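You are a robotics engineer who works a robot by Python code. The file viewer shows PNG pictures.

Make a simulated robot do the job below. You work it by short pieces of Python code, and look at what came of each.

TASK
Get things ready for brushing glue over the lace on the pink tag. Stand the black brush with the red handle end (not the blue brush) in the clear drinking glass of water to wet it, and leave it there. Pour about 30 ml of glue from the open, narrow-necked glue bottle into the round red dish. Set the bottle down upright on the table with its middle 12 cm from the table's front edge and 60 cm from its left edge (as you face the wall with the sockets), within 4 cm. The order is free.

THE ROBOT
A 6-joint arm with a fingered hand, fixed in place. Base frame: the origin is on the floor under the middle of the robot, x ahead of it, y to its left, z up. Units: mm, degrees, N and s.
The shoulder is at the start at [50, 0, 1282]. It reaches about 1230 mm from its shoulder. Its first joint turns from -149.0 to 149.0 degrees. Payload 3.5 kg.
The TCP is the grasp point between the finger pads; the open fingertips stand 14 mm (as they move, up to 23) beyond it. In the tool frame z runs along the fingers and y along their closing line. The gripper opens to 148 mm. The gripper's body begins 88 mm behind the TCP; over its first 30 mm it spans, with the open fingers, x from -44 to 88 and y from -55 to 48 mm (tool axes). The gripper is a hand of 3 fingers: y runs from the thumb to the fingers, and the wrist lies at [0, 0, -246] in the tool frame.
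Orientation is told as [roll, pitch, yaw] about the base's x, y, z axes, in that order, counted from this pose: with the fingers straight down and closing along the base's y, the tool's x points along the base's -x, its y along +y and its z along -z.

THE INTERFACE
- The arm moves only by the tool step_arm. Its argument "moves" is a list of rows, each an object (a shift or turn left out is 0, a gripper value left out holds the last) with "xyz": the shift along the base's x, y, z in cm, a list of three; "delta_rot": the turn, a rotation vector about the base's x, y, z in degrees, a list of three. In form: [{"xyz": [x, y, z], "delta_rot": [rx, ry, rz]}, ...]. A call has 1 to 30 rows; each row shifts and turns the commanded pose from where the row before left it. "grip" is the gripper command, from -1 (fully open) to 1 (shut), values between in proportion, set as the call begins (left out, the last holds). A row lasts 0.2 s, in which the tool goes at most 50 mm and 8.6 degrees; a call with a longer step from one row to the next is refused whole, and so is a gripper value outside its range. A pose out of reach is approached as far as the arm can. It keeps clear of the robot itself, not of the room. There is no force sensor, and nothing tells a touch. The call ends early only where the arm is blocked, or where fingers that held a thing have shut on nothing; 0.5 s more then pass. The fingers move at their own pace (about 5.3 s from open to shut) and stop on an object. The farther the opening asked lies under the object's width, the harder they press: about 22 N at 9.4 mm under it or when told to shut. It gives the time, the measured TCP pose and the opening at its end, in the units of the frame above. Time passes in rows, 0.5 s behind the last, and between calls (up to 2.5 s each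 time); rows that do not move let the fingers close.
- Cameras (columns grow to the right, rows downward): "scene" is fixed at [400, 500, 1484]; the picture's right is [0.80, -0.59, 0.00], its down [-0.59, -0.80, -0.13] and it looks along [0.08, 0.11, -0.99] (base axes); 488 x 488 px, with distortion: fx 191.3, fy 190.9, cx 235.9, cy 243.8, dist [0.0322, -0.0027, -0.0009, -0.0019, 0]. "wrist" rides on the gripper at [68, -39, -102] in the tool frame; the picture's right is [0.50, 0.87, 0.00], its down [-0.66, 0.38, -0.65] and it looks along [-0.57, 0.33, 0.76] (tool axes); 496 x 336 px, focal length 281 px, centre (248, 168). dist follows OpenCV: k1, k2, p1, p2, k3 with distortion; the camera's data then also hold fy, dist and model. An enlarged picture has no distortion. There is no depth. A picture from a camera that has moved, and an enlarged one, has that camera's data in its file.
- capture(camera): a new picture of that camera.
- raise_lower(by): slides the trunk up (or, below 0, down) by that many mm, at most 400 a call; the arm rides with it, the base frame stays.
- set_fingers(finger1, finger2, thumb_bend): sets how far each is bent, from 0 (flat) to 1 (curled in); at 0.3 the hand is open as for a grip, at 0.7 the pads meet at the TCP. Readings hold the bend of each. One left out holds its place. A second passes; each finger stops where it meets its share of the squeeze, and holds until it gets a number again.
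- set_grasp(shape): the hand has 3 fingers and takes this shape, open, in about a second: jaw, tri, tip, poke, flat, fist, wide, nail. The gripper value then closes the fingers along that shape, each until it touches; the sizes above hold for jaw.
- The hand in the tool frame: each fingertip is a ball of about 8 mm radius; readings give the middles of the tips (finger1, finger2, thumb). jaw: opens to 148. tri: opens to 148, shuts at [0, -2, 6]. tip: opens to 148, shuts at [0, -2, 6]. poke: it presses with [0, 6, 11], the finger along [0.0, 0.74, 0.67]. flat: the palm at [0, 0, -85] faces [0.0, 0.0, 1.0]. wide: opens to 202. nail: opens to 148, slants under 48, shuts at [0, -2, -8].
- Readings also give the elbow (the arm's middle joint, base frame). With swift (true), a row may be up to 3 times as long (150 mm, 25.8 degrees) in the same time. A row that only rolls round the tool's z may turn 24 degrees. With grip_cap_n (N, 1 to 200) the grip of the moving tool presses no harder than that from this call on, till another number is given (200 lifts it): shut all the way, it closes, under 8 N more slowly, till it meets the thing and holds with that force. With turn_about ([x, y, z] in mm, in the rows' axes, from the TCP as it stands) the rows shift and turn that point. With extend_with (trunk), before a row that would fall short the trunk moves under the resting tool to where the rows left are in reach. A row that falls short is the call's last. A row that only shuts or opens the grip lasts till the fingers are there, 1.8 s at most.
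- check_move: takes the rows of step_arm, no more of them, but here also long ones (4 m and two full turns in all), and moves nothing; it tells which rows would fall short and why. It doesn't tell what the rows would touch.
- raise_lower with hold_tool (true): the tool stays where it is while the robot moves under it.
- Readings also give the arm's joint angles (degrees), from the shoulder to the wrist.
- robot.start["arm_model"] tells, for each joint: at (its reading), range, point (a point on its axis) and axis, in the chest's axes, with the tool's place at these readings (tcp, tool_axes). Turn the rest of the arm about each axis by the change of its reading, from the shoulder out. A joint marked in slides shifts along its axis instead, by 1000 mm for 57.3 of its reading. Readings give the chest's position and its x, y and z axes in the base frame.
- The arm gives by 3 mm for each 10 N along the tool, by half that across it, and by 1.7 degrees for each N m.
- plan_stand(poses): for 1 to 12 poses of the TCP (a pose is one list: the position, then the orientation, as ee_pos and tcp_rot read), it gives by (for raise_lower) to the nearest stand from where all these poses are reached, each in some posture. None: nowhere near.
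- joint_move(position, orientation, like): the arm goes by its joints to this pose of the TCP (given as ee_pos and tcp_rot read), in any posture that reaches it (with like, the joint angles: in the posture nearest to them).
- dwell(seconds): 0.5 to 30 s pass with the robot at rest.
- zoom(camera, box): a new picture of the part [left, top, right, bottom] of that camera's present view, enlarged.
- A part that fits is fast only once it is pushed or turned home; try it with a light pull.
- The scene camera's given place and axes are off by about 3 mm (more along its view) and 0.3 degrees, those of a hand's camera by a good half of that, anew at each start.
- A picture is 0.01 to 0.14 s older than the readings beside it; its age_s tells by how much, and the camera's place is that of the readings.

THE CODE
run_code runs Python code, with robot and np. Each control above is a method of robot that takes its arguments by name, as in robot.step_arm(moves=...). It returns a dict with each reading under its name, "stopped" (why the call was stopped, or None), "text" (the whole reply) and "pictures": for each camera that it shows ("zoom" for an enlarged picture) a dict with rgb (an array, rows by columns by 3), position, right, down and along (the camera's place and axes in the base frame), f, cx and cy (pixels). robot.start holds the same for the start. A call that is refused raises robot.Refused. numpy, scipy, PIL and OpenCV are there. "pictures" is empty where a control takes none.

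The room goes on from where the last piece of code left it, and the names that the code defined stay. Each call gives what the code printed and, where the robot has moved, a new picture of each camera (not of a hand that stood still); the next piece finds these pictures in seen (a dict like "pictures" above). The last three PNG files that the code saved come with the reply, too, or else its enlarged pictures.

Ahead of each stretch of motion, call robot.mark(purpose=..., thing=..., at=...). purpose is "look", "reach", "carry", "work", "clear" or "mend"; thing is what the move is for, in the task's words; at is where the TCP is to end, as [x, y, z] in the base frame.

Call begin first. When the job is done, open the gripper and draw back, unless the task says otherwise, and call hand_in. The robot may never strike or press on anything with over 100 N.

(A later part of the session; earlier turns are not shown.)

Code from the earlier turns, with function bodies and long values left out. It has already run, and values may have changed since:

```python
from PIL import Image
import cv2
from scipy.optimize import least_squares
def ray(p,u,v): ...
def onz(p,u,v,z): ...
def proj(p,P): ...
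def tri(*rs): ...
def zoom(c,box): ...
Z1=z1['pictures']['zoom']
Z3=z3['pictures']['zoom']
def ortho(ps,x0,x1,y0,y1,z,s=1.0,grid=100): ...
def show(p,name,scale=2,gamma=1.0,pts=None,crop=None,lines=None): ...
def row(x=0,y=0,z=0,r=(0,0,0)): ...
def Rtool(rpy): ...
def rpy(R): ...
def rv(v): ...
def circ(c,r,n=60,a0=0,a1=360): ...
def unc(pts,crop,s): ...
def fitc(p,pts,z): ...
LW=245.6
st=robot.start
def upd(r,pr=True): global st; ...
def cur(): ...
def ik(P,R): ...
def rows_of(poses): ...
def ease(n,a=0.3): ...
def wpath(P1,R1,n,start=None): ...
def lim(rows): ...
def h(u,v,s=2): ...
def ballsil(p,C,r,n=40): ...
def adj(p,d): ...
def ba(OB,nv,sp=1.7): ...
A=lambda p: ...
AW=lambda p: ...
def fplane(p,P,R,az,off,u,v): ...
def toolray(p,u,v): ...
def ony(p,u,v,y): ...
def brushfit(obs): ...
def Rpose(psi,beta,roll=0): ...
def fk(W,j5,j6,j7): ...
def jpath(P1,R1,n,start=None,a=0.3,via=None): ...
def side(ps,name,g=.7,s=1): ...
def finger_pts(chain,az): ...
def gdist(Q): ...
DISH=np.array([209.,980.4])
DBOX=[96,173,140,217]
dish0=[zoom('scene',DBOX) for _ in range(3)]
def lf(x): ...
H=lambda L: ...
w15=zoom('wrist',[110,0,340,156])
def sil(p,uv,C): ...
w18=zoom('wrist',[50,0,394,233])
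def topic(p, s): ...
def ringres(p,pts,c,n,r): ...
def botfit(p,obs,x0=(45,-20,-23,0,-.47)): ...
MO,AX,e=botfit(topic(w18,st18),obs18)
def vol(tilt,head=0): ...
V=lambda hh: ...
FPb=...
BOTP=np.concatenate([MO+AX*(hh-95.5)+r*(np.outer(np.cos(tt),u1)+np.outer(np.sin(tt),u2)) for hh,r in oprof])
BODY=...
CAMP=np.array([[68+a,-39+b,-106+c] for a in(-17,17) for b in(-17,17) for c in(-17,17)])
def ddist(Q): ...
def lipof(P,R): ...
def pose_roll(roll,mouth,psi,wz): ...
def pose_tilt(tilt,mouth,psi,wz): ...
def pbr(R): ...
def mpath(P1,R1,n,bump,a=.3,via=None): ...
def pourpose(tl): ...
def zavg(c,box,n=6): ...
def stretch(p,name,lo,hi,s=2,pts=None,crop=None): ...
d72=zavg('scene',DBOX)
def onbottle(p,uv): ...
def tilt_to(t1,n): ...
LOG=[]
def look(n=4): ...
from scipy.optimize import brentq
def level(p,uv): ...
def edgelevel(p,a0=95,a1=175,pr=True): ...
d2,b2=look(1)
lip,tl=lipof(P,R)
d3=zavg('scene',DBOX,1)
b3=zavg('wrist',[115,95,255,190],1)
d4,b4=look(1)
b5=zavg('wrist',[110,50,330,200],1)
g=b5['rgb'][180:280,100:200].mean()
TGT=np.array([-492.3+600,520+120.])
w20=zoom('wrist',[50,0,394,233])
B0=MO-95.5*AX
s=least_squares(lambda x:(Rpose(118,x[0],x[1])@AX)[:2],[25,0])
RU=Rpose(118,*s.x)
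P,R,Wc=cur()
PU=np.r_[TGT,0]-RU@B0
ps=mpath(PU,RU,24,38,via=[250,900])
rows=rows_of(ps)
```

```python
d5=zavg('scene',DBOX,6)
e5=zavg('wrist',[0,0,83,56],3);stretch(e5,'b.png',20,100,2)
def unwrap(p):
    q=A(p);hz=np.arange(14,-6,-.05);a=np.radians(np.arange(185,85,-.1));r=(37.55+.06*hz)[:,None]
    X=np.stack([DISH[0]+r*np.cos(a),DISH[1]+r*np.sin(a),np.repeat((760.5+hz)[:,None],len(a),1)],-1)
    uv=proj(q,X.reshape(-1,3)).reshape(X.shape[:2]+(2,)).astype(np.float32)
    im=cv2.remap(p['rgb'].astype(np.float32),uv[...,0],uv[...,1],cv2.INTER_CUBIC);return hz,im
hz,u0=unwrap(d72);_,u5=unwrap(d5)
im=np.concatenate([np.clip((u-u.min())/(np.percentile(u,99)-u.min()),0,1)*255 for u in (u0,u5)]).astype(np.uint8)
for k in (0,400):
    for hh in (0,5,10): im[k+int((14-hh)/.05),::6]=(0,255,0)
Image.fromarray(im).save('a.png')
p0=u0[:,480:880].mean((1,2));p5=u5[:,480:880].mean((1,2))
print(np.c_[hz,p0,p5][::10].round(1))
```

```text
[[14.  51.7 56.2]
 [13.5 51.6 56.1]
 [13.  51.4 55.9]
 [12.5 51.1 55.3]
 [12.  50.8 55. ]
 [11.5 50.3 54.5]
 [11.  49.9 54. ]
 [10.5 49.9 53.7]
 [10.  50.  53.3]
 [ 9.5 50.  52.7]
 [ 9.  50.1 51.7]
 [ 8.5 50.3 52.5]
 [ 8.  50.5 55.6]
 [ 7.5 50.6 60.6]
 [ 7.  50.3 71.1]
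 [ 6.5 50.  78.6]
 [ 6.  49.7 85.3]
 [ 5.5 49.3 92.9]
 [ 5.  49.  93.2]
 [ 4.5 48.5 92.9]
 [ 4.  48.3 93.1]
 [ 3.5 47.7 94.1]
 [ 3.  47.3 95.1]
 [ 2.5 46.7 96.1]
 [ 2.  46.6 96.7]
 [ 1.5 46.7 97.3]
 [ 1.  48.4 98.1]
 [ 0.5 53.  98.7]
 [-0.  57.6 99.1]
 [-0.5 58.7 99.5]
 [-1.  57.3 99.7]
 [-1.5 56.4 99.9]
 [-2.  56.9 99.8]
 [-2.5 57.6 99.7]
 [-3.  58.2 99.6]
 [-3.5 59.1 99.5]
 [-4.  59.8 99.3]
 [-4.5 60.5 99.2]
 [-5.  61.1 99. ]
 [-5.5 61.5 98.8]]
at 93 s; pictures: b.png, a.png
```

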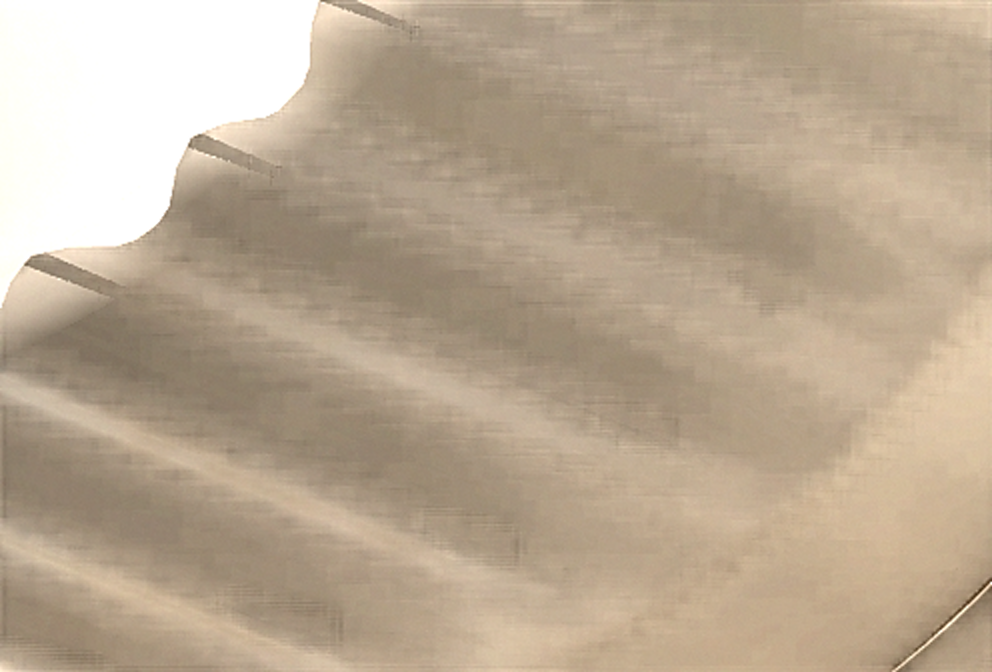

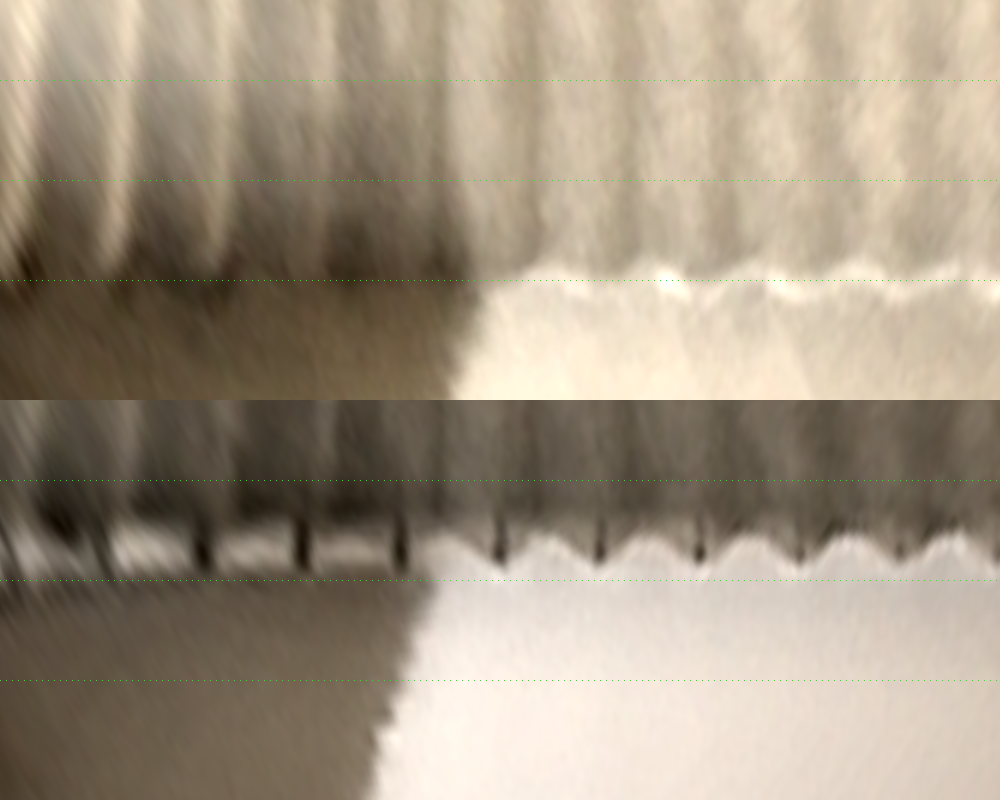

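```python
from scipy.ndimage import map_coordinates
def shadow_pts(p,guess):
    g=cv2.GaussianBlur(p['rgb'].mean(2).astype(np.float32),(0,0),1.2);out=[];guess=np.array(guess,float)
    for a,b in zip(guess[:-1],guess[1:]):
        t=(b-a)/np.linalg.norm(b-a);n=np.array([-t[1],t[0]])
        for s in np.linspace(0,1,6,endpoint=False):
            k=np.arange(-9,9,.1);uv=a+(b-a)*s+k[:,None]*n;v=map_coordinates(g,[uv[:,1],uv[:,0]],order=3)
            out.append(uv[np.argmin(np.abs(v-(v[:20].mean()+v[-20:].mean())/2))])
    return out
sp0=shadow_pts(d72,[(178,274),(200,292),(220,301),(238,307)]);sp5=shadow_pts(d5,[(163,275),(180,291),(205,307),(226,314)])
zf=760.9;zr=796.5
Q0=np.array([onz(A(d72),*uv,zf) for uv in sp0])[:,:2]
spE=shadow_pts(LOG[1][1],[(178,274),(200,292),(220,301),(238,307),(270,311),(288,310)]);QE=np.array([onz(A(d72),*uv,zf) for uv in spE])[:,:2]
s=least_squares(lambda c:np.linalg.norm(QE-c[:2],axis=1)-c[2],[225,1005,43]);c0=s.x;print(c0,np.abs(s.fun).max());L=(c0[:2]-DISH)/(zr-zf);print(L)
def f(z):
    Q=np.array([onz(A(d5),*uv,z[0]) for uv in sp5])[:,:2];return np.linalg.norm(Q-(DISH+L*(zr-z[0])),axis=1)-c0[2]
s=least_squares(f,[767.]);print('depth',s.x[0]-zf,np.abs(s.fun).max(),'ml',(s.x[0]-zf)*np.pi*38.1**2/1000)
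```

```text
[ 225.37 1006.23   43.39] 0.18581356849418995
[0.46 0.73]
depth 5.051635569529935 0.17794575835973347 ml 23.037313722801894
at 93 s; pictures: none, as the robot has not moved
```

```python
g=e5['rgb'][:60,:60].mean();print(g);stretch(e5,'a.png',g-30,g+20,2)
stretch(d5,'b.png',75,125,5,crop=(140,155,300,330))
P,R,_=cur()
rimw2=[(130,0),(124,25),(107,54),(80,78),(50,91),(20,94),(0,93)]
for z in (795,796.5): print(fitc(AW(seen['wrist']),rimw2,z))
cw=fitc(AW(seen['wrist']),rimw2,795.5)[0]
for uv in [(318,3),(305,85),(195,135),(165,215),(28,255)]:
    print([round(brentq(lambda z:np.linalg.norm(onz(AW(e5),*h(*uv),z)[:2]-cw[:2])-rr,740,790),1) for rr in (37.4,38.5)])
s21=zavg('scene',[88,148,128,188],4);g=s21['rgb'][200:280,150:260].mean();stretch(s21,'c.png',g-30,g+30,2)
```

```text
107.05694444444444
(array([208.1 , 985.63,  43.36]), np.float64(0.86))
(array([208.61, 983.98,  42.45]), np.float64(0.84))
[761.0, 759.8]
[762.3, 761.1]
[760.7, 759.4]
[762.1, 760.8]
[760.3, 758.9]
at 93 s; pictures: a.png, b.png, c.png
```

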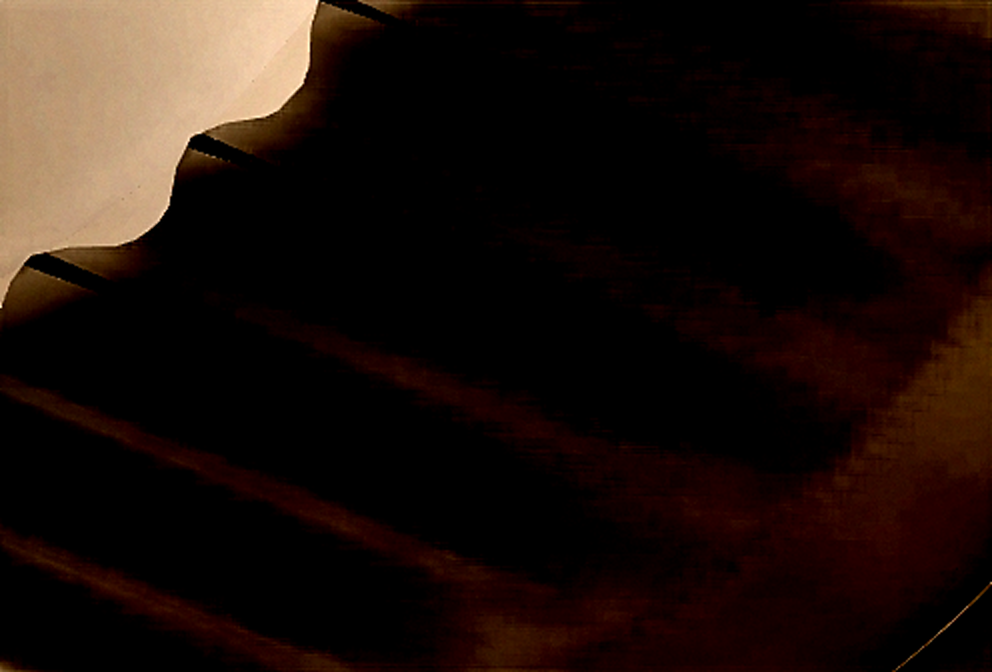

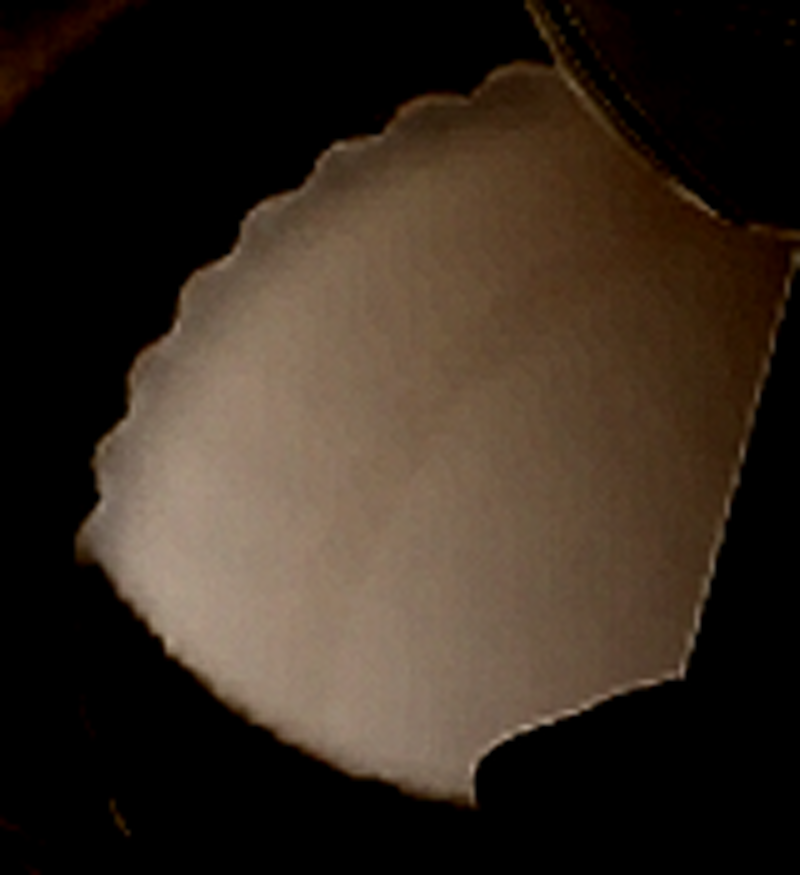

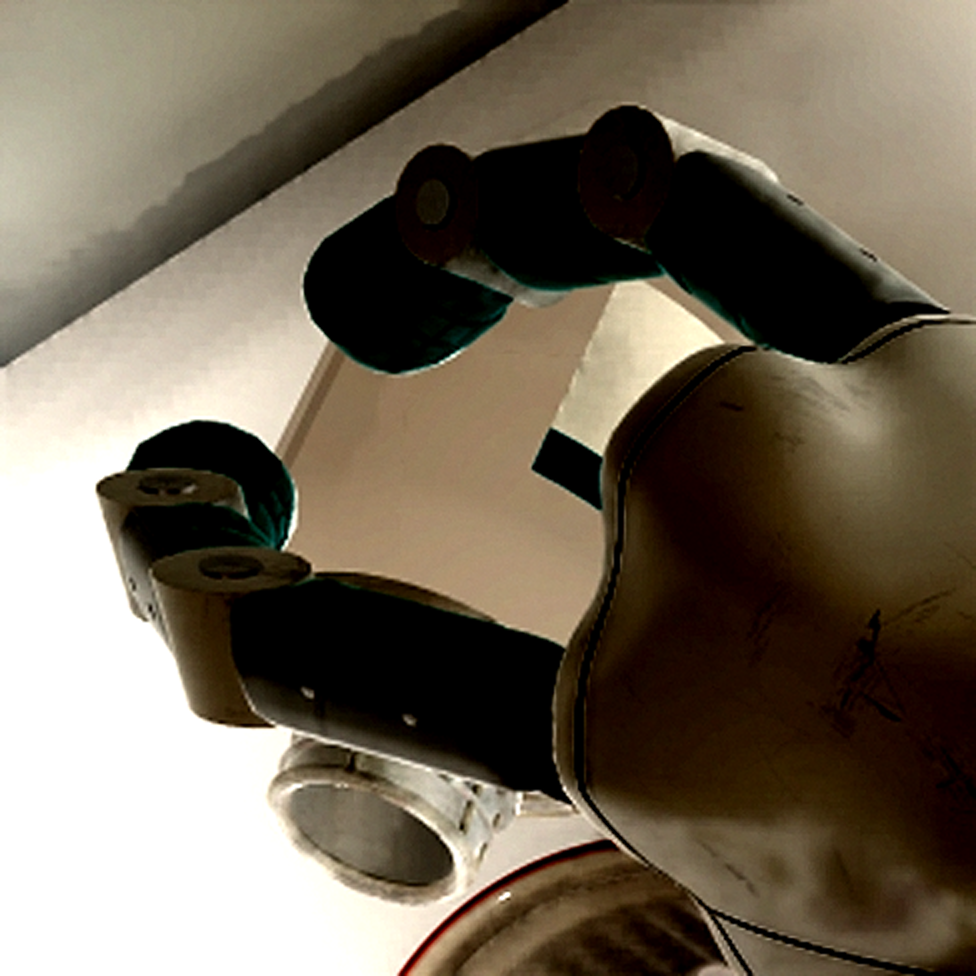

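```python
robot.mark(purpose='carry',thing='glue bottle',at=[float(PU[0]),float(PU[1]),799.])
upd(robot.step_arm(moves=rows))
P,R,Wc=cur();print('base',P+R@B0,lipof(P,R)[1])
w22=zoom('wrist',[50,0,394,233]);show(w22,'a.png',3,.8);st22=st
s22=zoom('scene',[70,170,230,330]);show(s22,'b.png',2,.7)
```

```text
{'stopped': None, 'time_s': 98.3, 'ee_pos': [126.3, 645.7, 816.7], 'tcp_rot': [3.0, 64.3, -58.7], 'finger_gap': 48.0, 'bend': [0.64, 0.62, 0.54], 'fingertips': [[15.6, 11.2, 6.8], [-18.5, 14.3, 6.2], [0.3, -50.2, 9.2]], 'joint angles': [-68.2, 0.0, 1.2, 1.4, 57.9, -54.4, 18.6], 'chest position': [-0.2, -0.5, 924.1]}
base [109.79 637.95 771.2 ] 0.1324254126726258
at 98 s; pictures: scene, wrist, a.png, b.png
```

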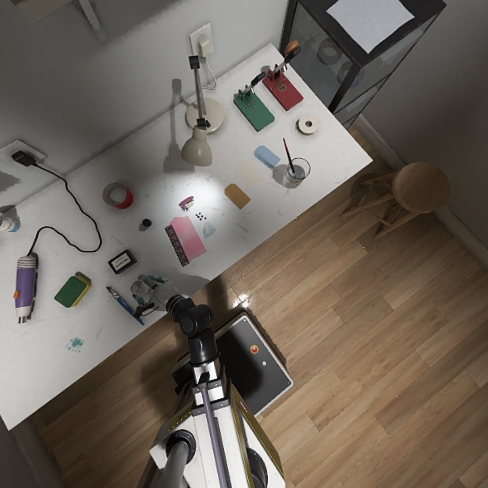

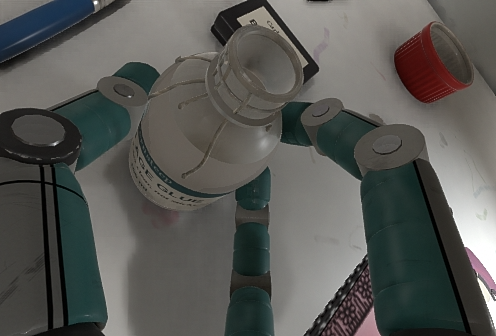

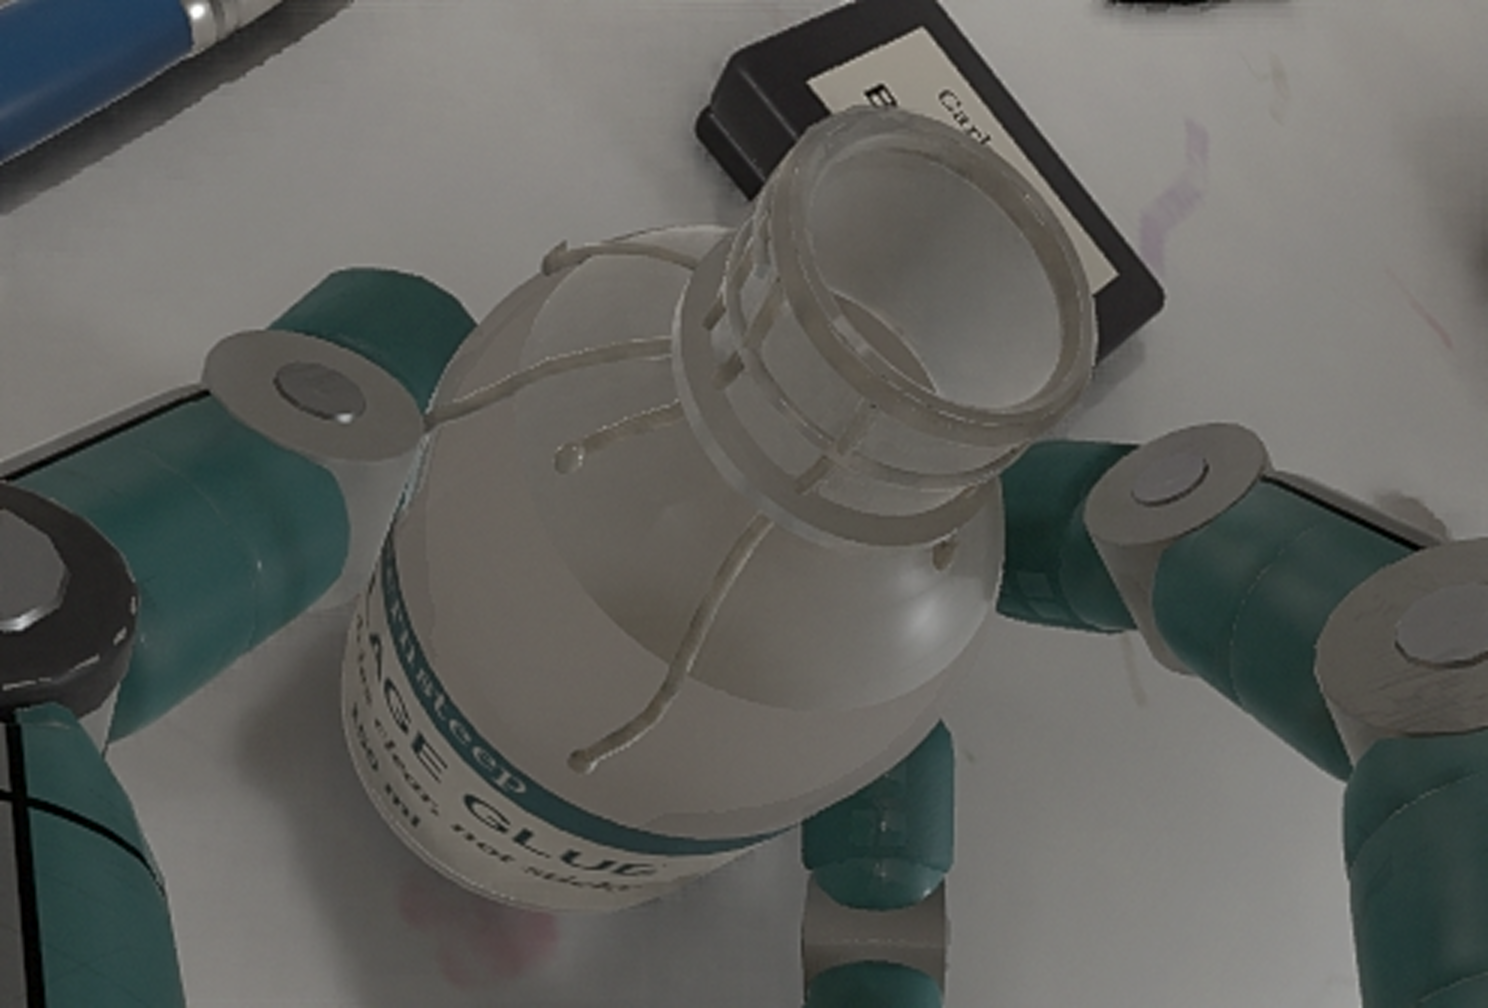

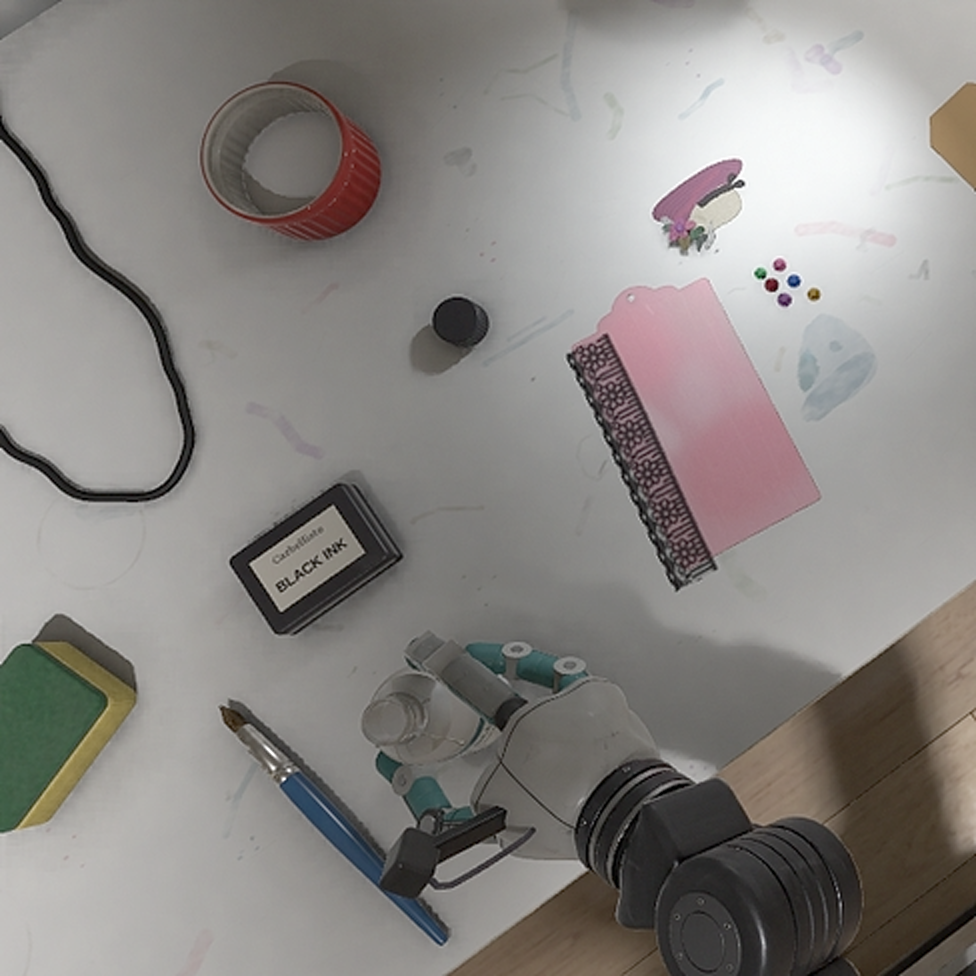

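```python
d6=zavg('scene',DBOX,6);d0=dict(dish0[0]);d0['rgb']=np.mean([z['rgb'].astype(float) for z in dish0],0)
def edgepts(p,h0,a0,a1):
    q=A(p);g=cv2.GaussianBlur(p['rgb'].mean(2).astype(np.float32),(0,0),.8);out=[];rr=np.arange(35.5,40.5,.05)
    for a in np.radians(np.arange(a0,a1,1.)):
        uv=proj(q,np.stack([DISH[0]+rr*np.cos(a),DISH[1]+rr*np.sin(a),np.full(len(rr),760.5+h0)],1))
        v=map_coordinates(g,[uv[:,1],uv[:,0]],order=3);out.append(uv[np.argmin(np.gradient(v))])
    return out
for p,h0 in ((d0,.4),(d6,6.7)):
    pts=edgepts(p,h0,35,190);Q=np.array([onz(A(p),*uv,760.5+h0) for uv in pts])[:,:2]
    s=least_squares(lambda c:np.linalg.norm(Q-c[:2],axis=1)-c[2],[209,980,38],loss='soft_l1',f_scale=.4);print(h0,s.x)
print(edgelevel(d6,60,140,False))
a=np.array(stretch(d0,'t.png',10,np.percentile(d0['rgb'],99),2,crop=(60,90,420,410)));b=np.array(stretch(d6,'t.png',10,np.percentile(d6['rgb'],99),2,crop=(60,90,420,410)))
Image.fromarray(np.concatenate([a,b],1)).save('t.png')
```

```text
0.4 [210.37 980.31  37.94]
6.7 [209.28 979.96  38.43]
(np.float64(6.925000000000008), np.float64(31.231750000000034))
at 98 s; pictures: t.png
```

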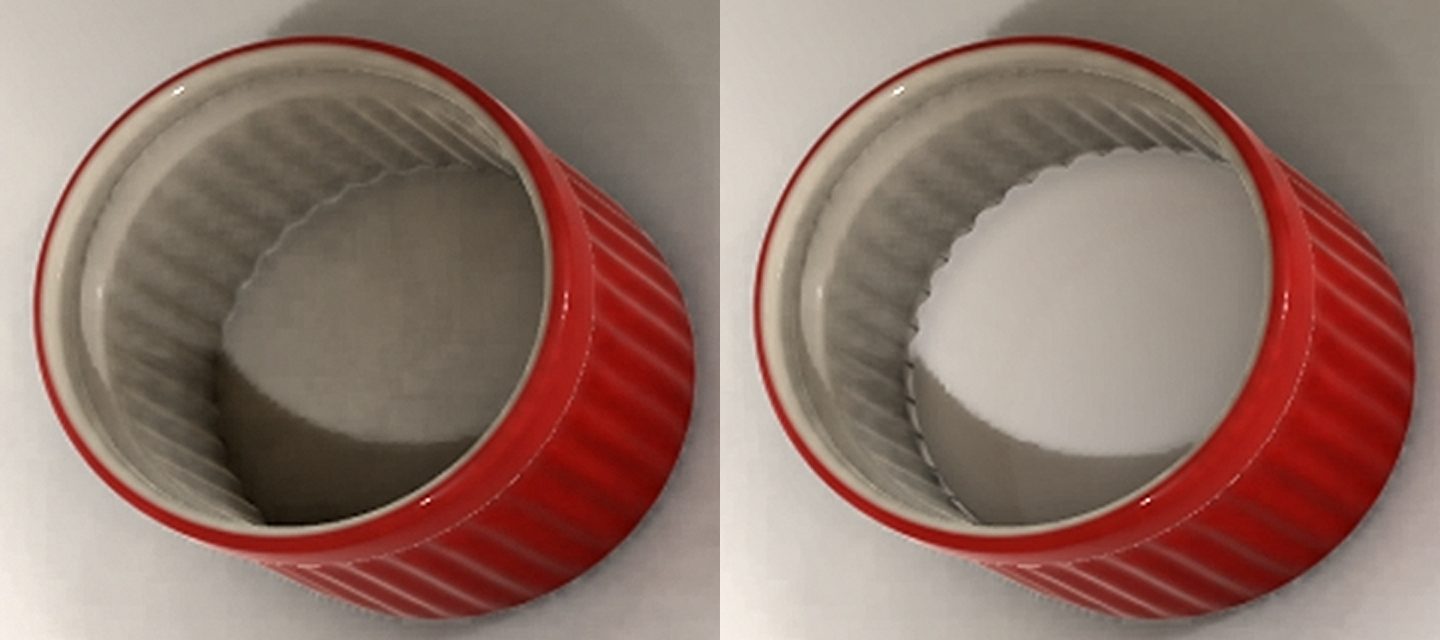

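```python
upd(robot.raise_lower(by=-18))
w23=zoom('wrist',[50,0,394,233]);side([w22,w23],'a.png',.7,1.5)
P,R,Wc=cur();print('base',P+R@B0)
robot.mark(purpose='clear',thing='glue bottle',at=[165.,600.,960.])
upd(robot.set_fingers(finger1=0.54,finger2=0.575,thumb_bend=0.36))
w24=zoom('wrist',[50,0,394,233]);show(w24,'b.png',2,.7)
```

```text
{'stopped': None, 'time_s': 99.2, 'ee_pos': [126.3, 646.7, 800.3], 'tcp_rot': [2.3, 64.8, -59.3], 'finger_gap': 47.9, 'bend': [0.63, 0.62, 0.54], 'fingertips': [[15.6, 11.2, 6.8], [-16.9, 13.5, 6.1], [0.3, -49.5, 9.8]], 'joint angles': [-68.2, 0.0, 1.2, 1.4, 58.3, -54.4, 18.7], 'chest position': [-1.0, 0.3, 904.9]}
base [109.39 639.16 754.91]
{'stopped': None, 'time_s': 100.3, 'ee_pos': [126.5, 646.5, 798.7], 'tcp_rot': [2.5, 64.4, -59.0], 'finger_gap': 84.2, 'bend': [0.54, 0.57, 0.37], 'fingertips': [[32.2, 18.8, 5.6], [-27.1, 16.5, 5.9], [-0.3, -75.1, 5.7]], 'joint angles': [-68.2, 0.0, 1.2, 1.4, 58.0, -54.5, 18.8], 'chest position': [-1.0, 0.5, 904.9]}
at 100 s; pictures: scene, wrist, a.png, b.png
```

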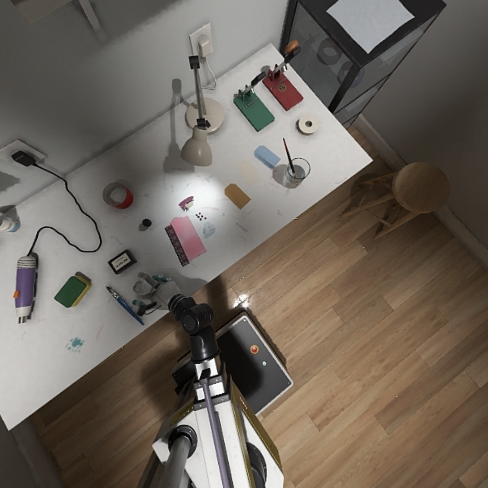

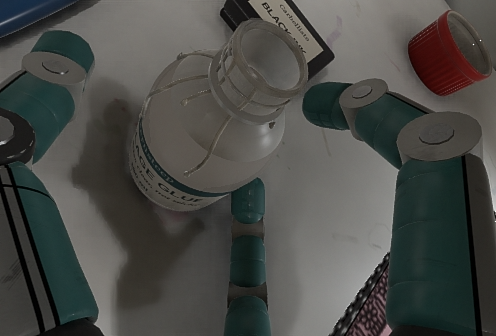

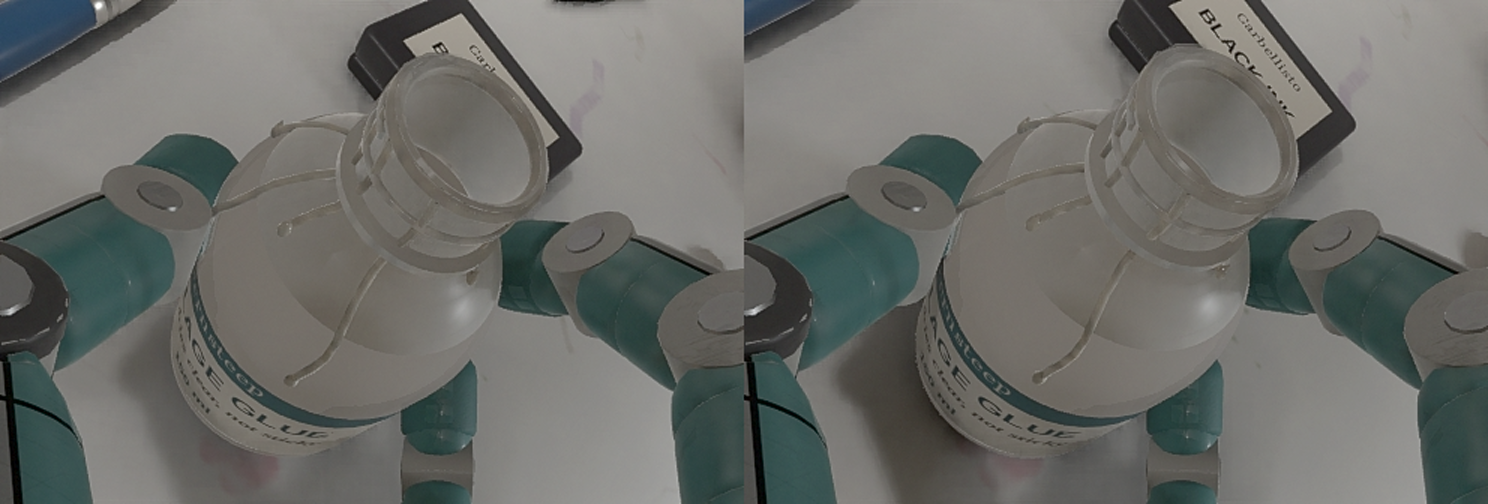

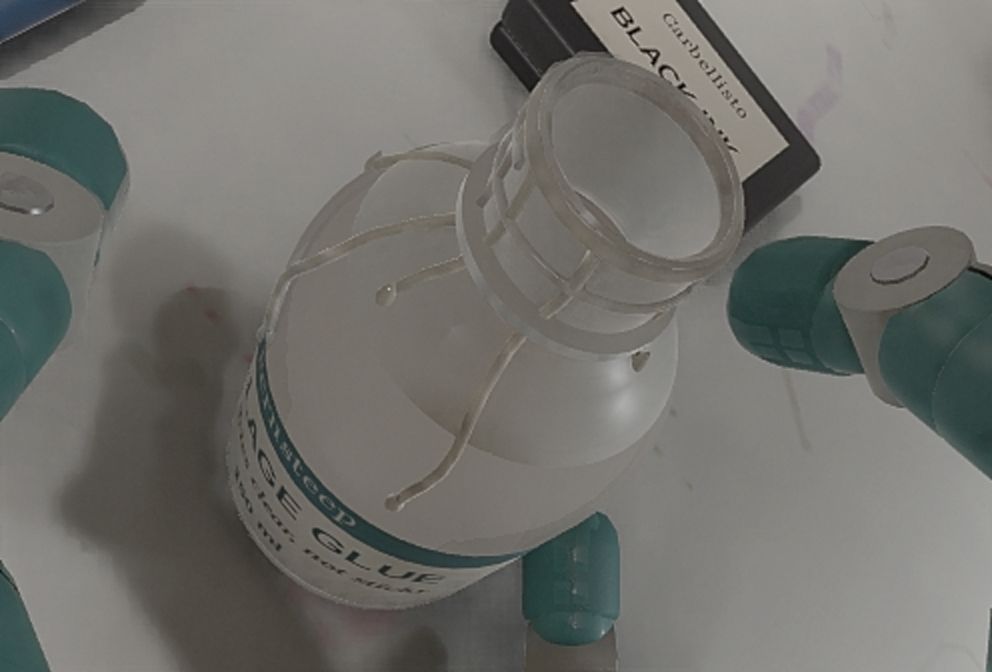

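```python
P,R,Wc=cur();e=R[:,2].copy();e[2]=0;e/=np.linalg.norm(e);rt=np.cross(e,[0,0,1.])
R1=Rpose(118,22,-1);W1_=Wc-62*e+14*rt;P1=W1_+LW*R1[:,2]
ps=jpath(P1,R1,6,via=(Wc+13*rt-12*e)[:2]);print([(r.T@(P+R@(MO-45*AX)-p))[1].round(1) for p,r in ps],ik(*ps[-1]))
robot.mark(purpose='clear',thing='glue bottle',at=[float(P1[0]),float(P1[1]),float(P1[2]+130)])
upd(robot.step_arm(moves=rows_of(ps)))
w25=zoom('wrist',[90,0,360,183]);show(w25,'c.png',2,.7)
upd(robot.raise_lower(by=130))
s25=zoom('scene',[115,255,195,335]);show(s25,'a.png',2,.7)
s26=zoom('scene',[255,115,345,205]);show(s26,'b.png',2,.8)
```

```text
[np.float64(-18.2), np.float64(-19.5), np.float64(-22.2), np.float64(-25.0), np.float64(-27.9), np.float64(-31.4), np.float64(-33.2)] [-61.07 460.82 904.72  64.26 -59.61  12.71]
{'stopped': None, 'time_s': 101.8, 'ee_pos': [165.9, 603.0, 812.8], 'tcp_rot': [2.1, 67.9, -60.0], 'finger_gap': 84.1, 'bend': [0.54, 0.57, 0.37], 'fingertips': [[33.0, 19.4, 5.7], [-27.1, 16.5, 5.9], [-0.3, -75.1, 5.7]], 'joint angles': [-61.1, 0.0, 0.5, 0.6, 64.1, -59.4, 13.0], 'chest position': [-1.0, 0.5, 904.9]}
{'stopped': None, 'time_s': 103.8, 'ee_pos': [165.1, 604.2, 942.8], 'tcp_rot': [2.1, 67.9, -60.0], 'finger_gap': 84.1, 'bend': [0.54, 0.57, 0.37], 'fingertips': [[33.0, 19.4, 5.7], [-27.1, 16.5, 5.9], [-0.3, -75.1, 5.7]], 'joint angles': [-61.1, 0.0, 0.5, 0.6, 64.1, -59.3, 13.1], 'chest position': [0.4, -0.5, 1035.0]}
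at 104 s; pictures: scene, wrist, c.png, a.png, b.png
```

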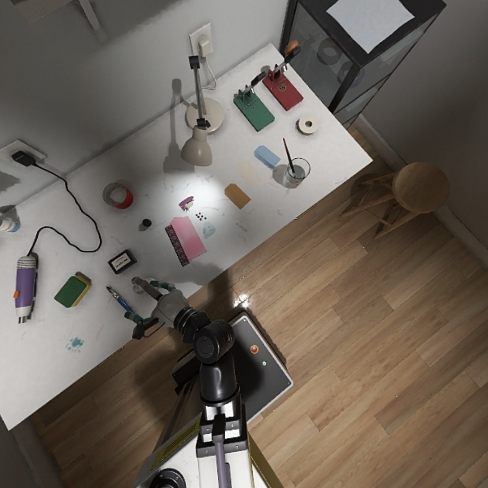

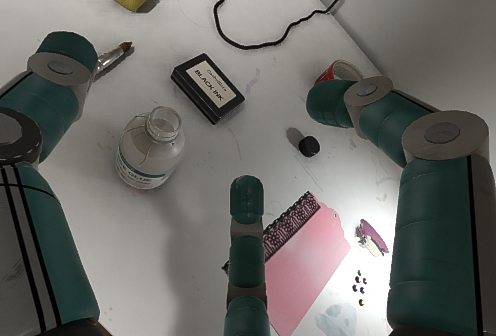

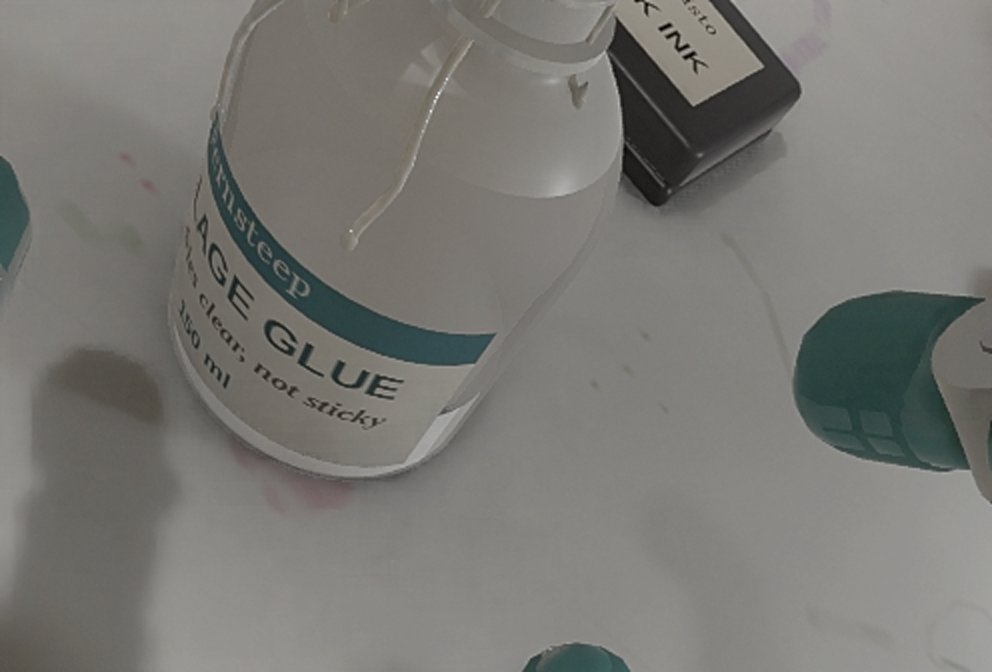

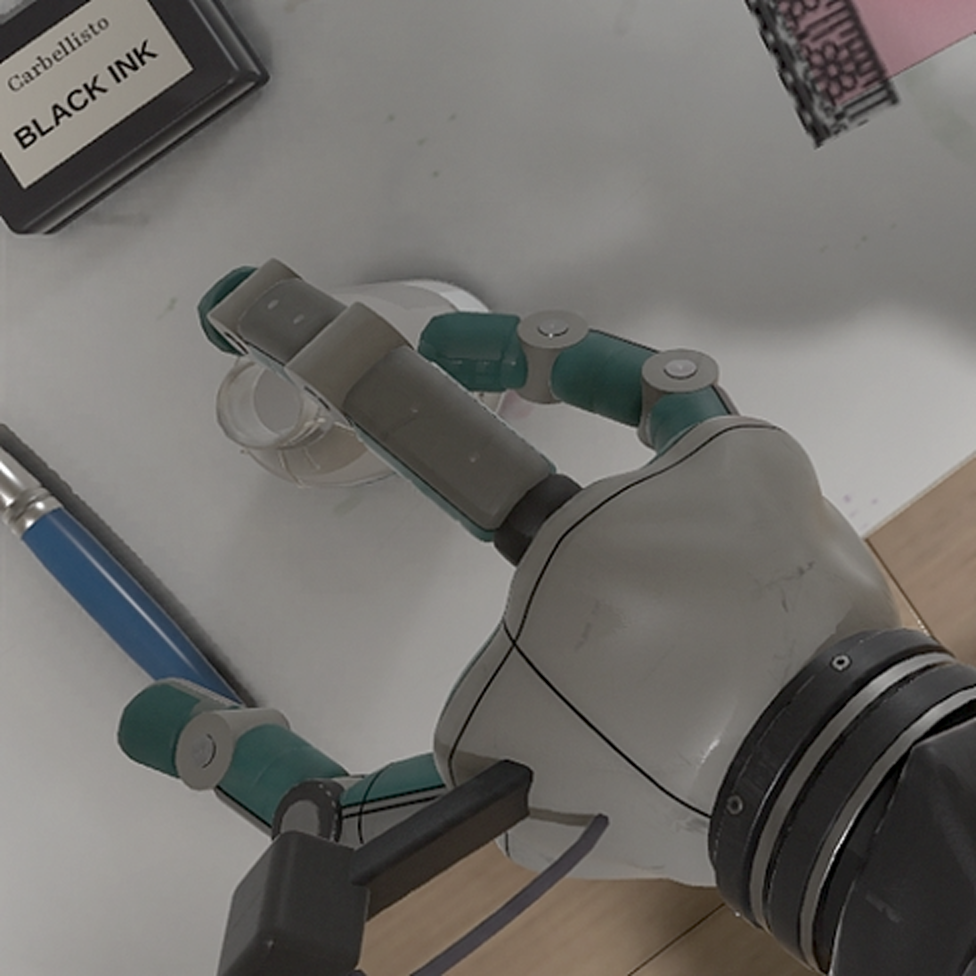

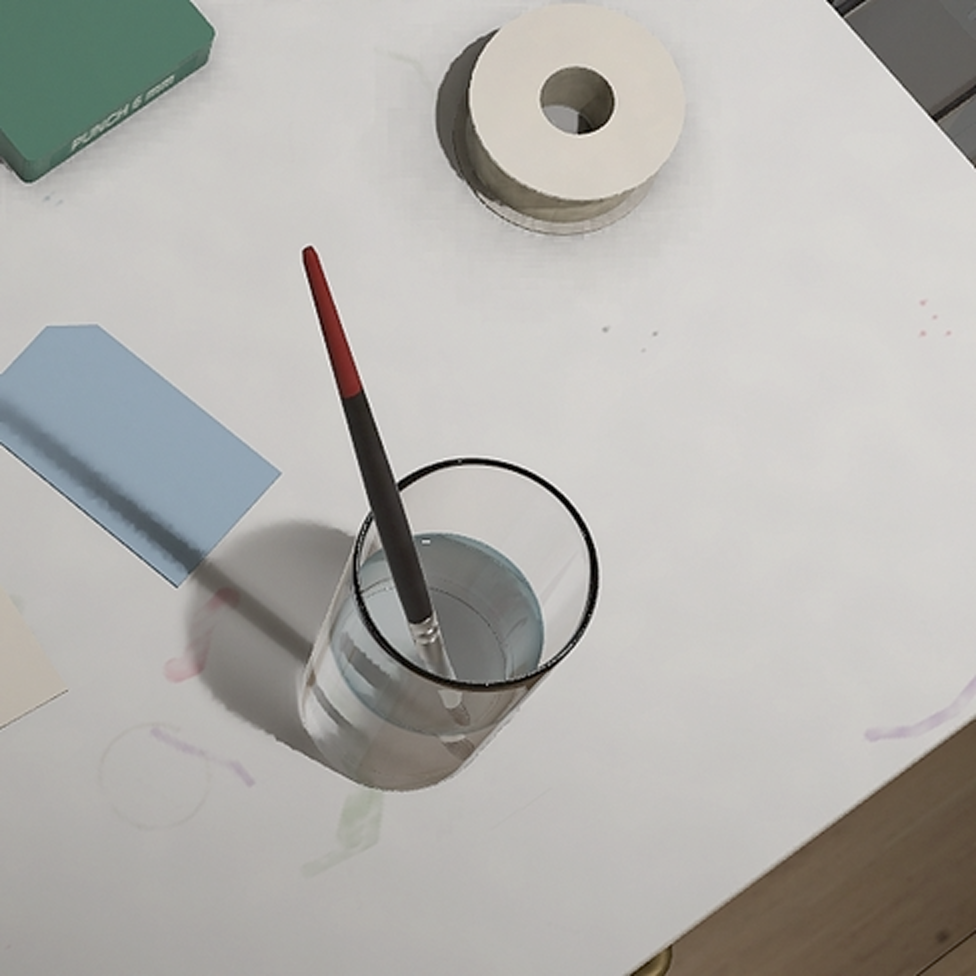

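```python
m=onz(A(s25),*h(259,403),849);print('mouth',m,'from left',m[0]+492.3,'from front',m[1]-519.5)
def frac(p,top,bot,lev):
    q=AW(p)
    def f(x): return np.r_[proj(q,x)[0]-top,proj(q,x-[0,0,39.1])[0]-bot]
    X=least_squares(f,onz(q,*top,799.7)).x
    return X,least_squares(lambda d:proj(q,X-[0,0,d[0]])[0]-lev,[10.]).x[0]
a=frac(w15,h(892,322,3),h(712,592,3),h(845,394,3));b=frac(w25,h(497,333),h(403,463),h(440,414));print(a,b,'poured ml',(b[1]-a[1])*np.pi*26.4**2/1000)
zA=zoom('scene',[90,150,230,290]);zB=zoom('scene',[0,0,488,488]);side([Z1,zA],'a.png',.8,1.5);side([Z3,zB],'b.png',.9,1.5)
```

```text
mouth [109.76 639.45 849.  ] from left 602.0628181955153 from front 119.95133235322157
(array([402.65, 856.37, 801.  ]), np.float64(8.871643134516725)) (array([137.22, 626.97, 802.95]), np.float64(22.30857093723322)) poured ml 29.421018975119036
at 104 s; pictures: a.png, b.png
```

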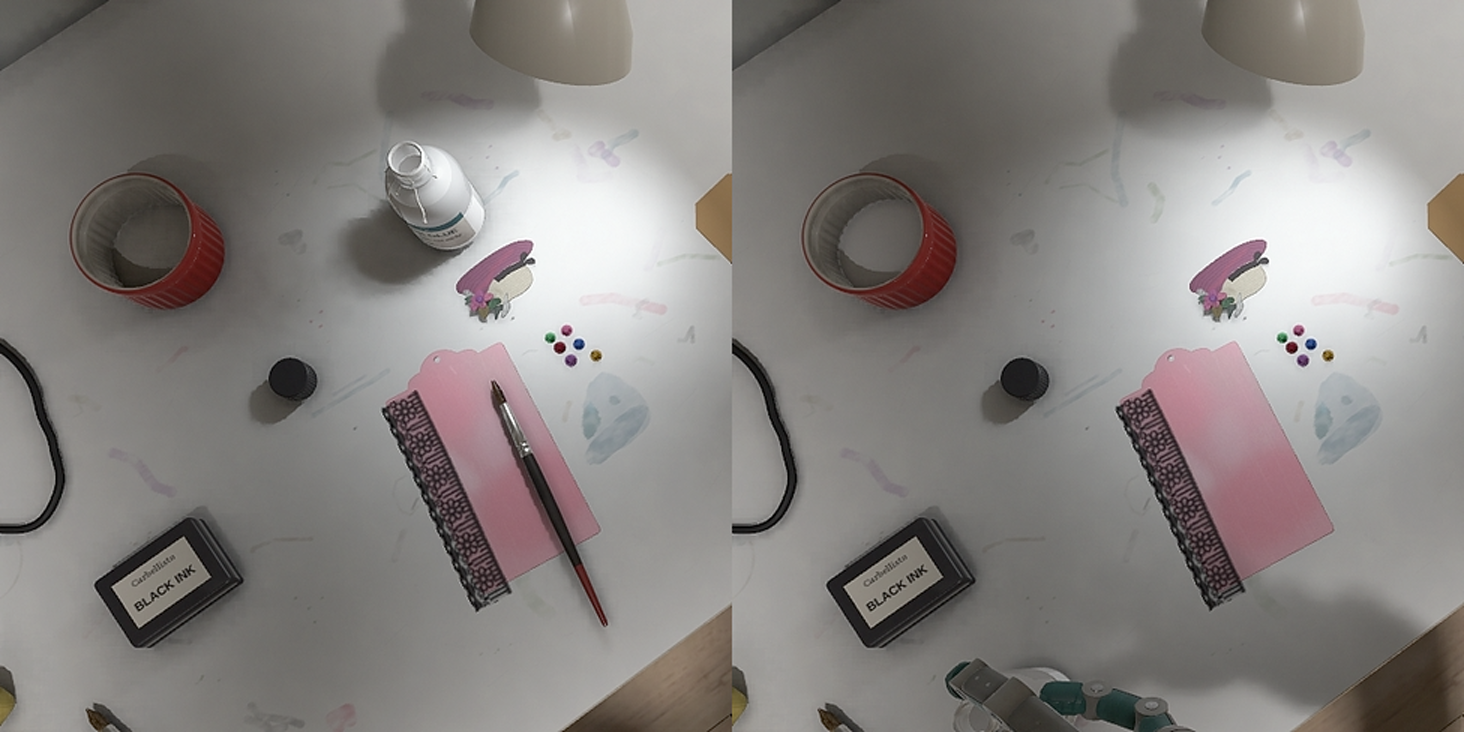

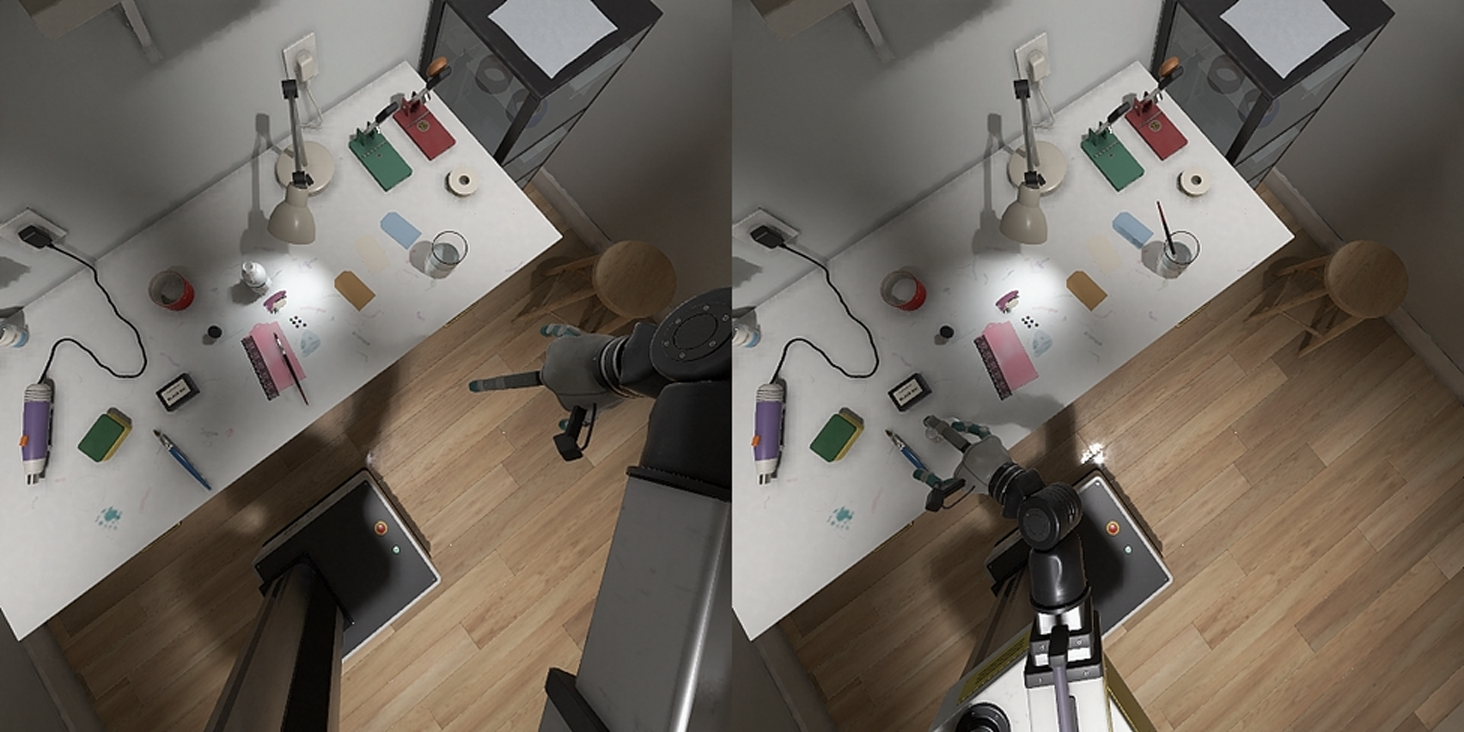

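Request:
hand_in()

```text
Handed in.
```

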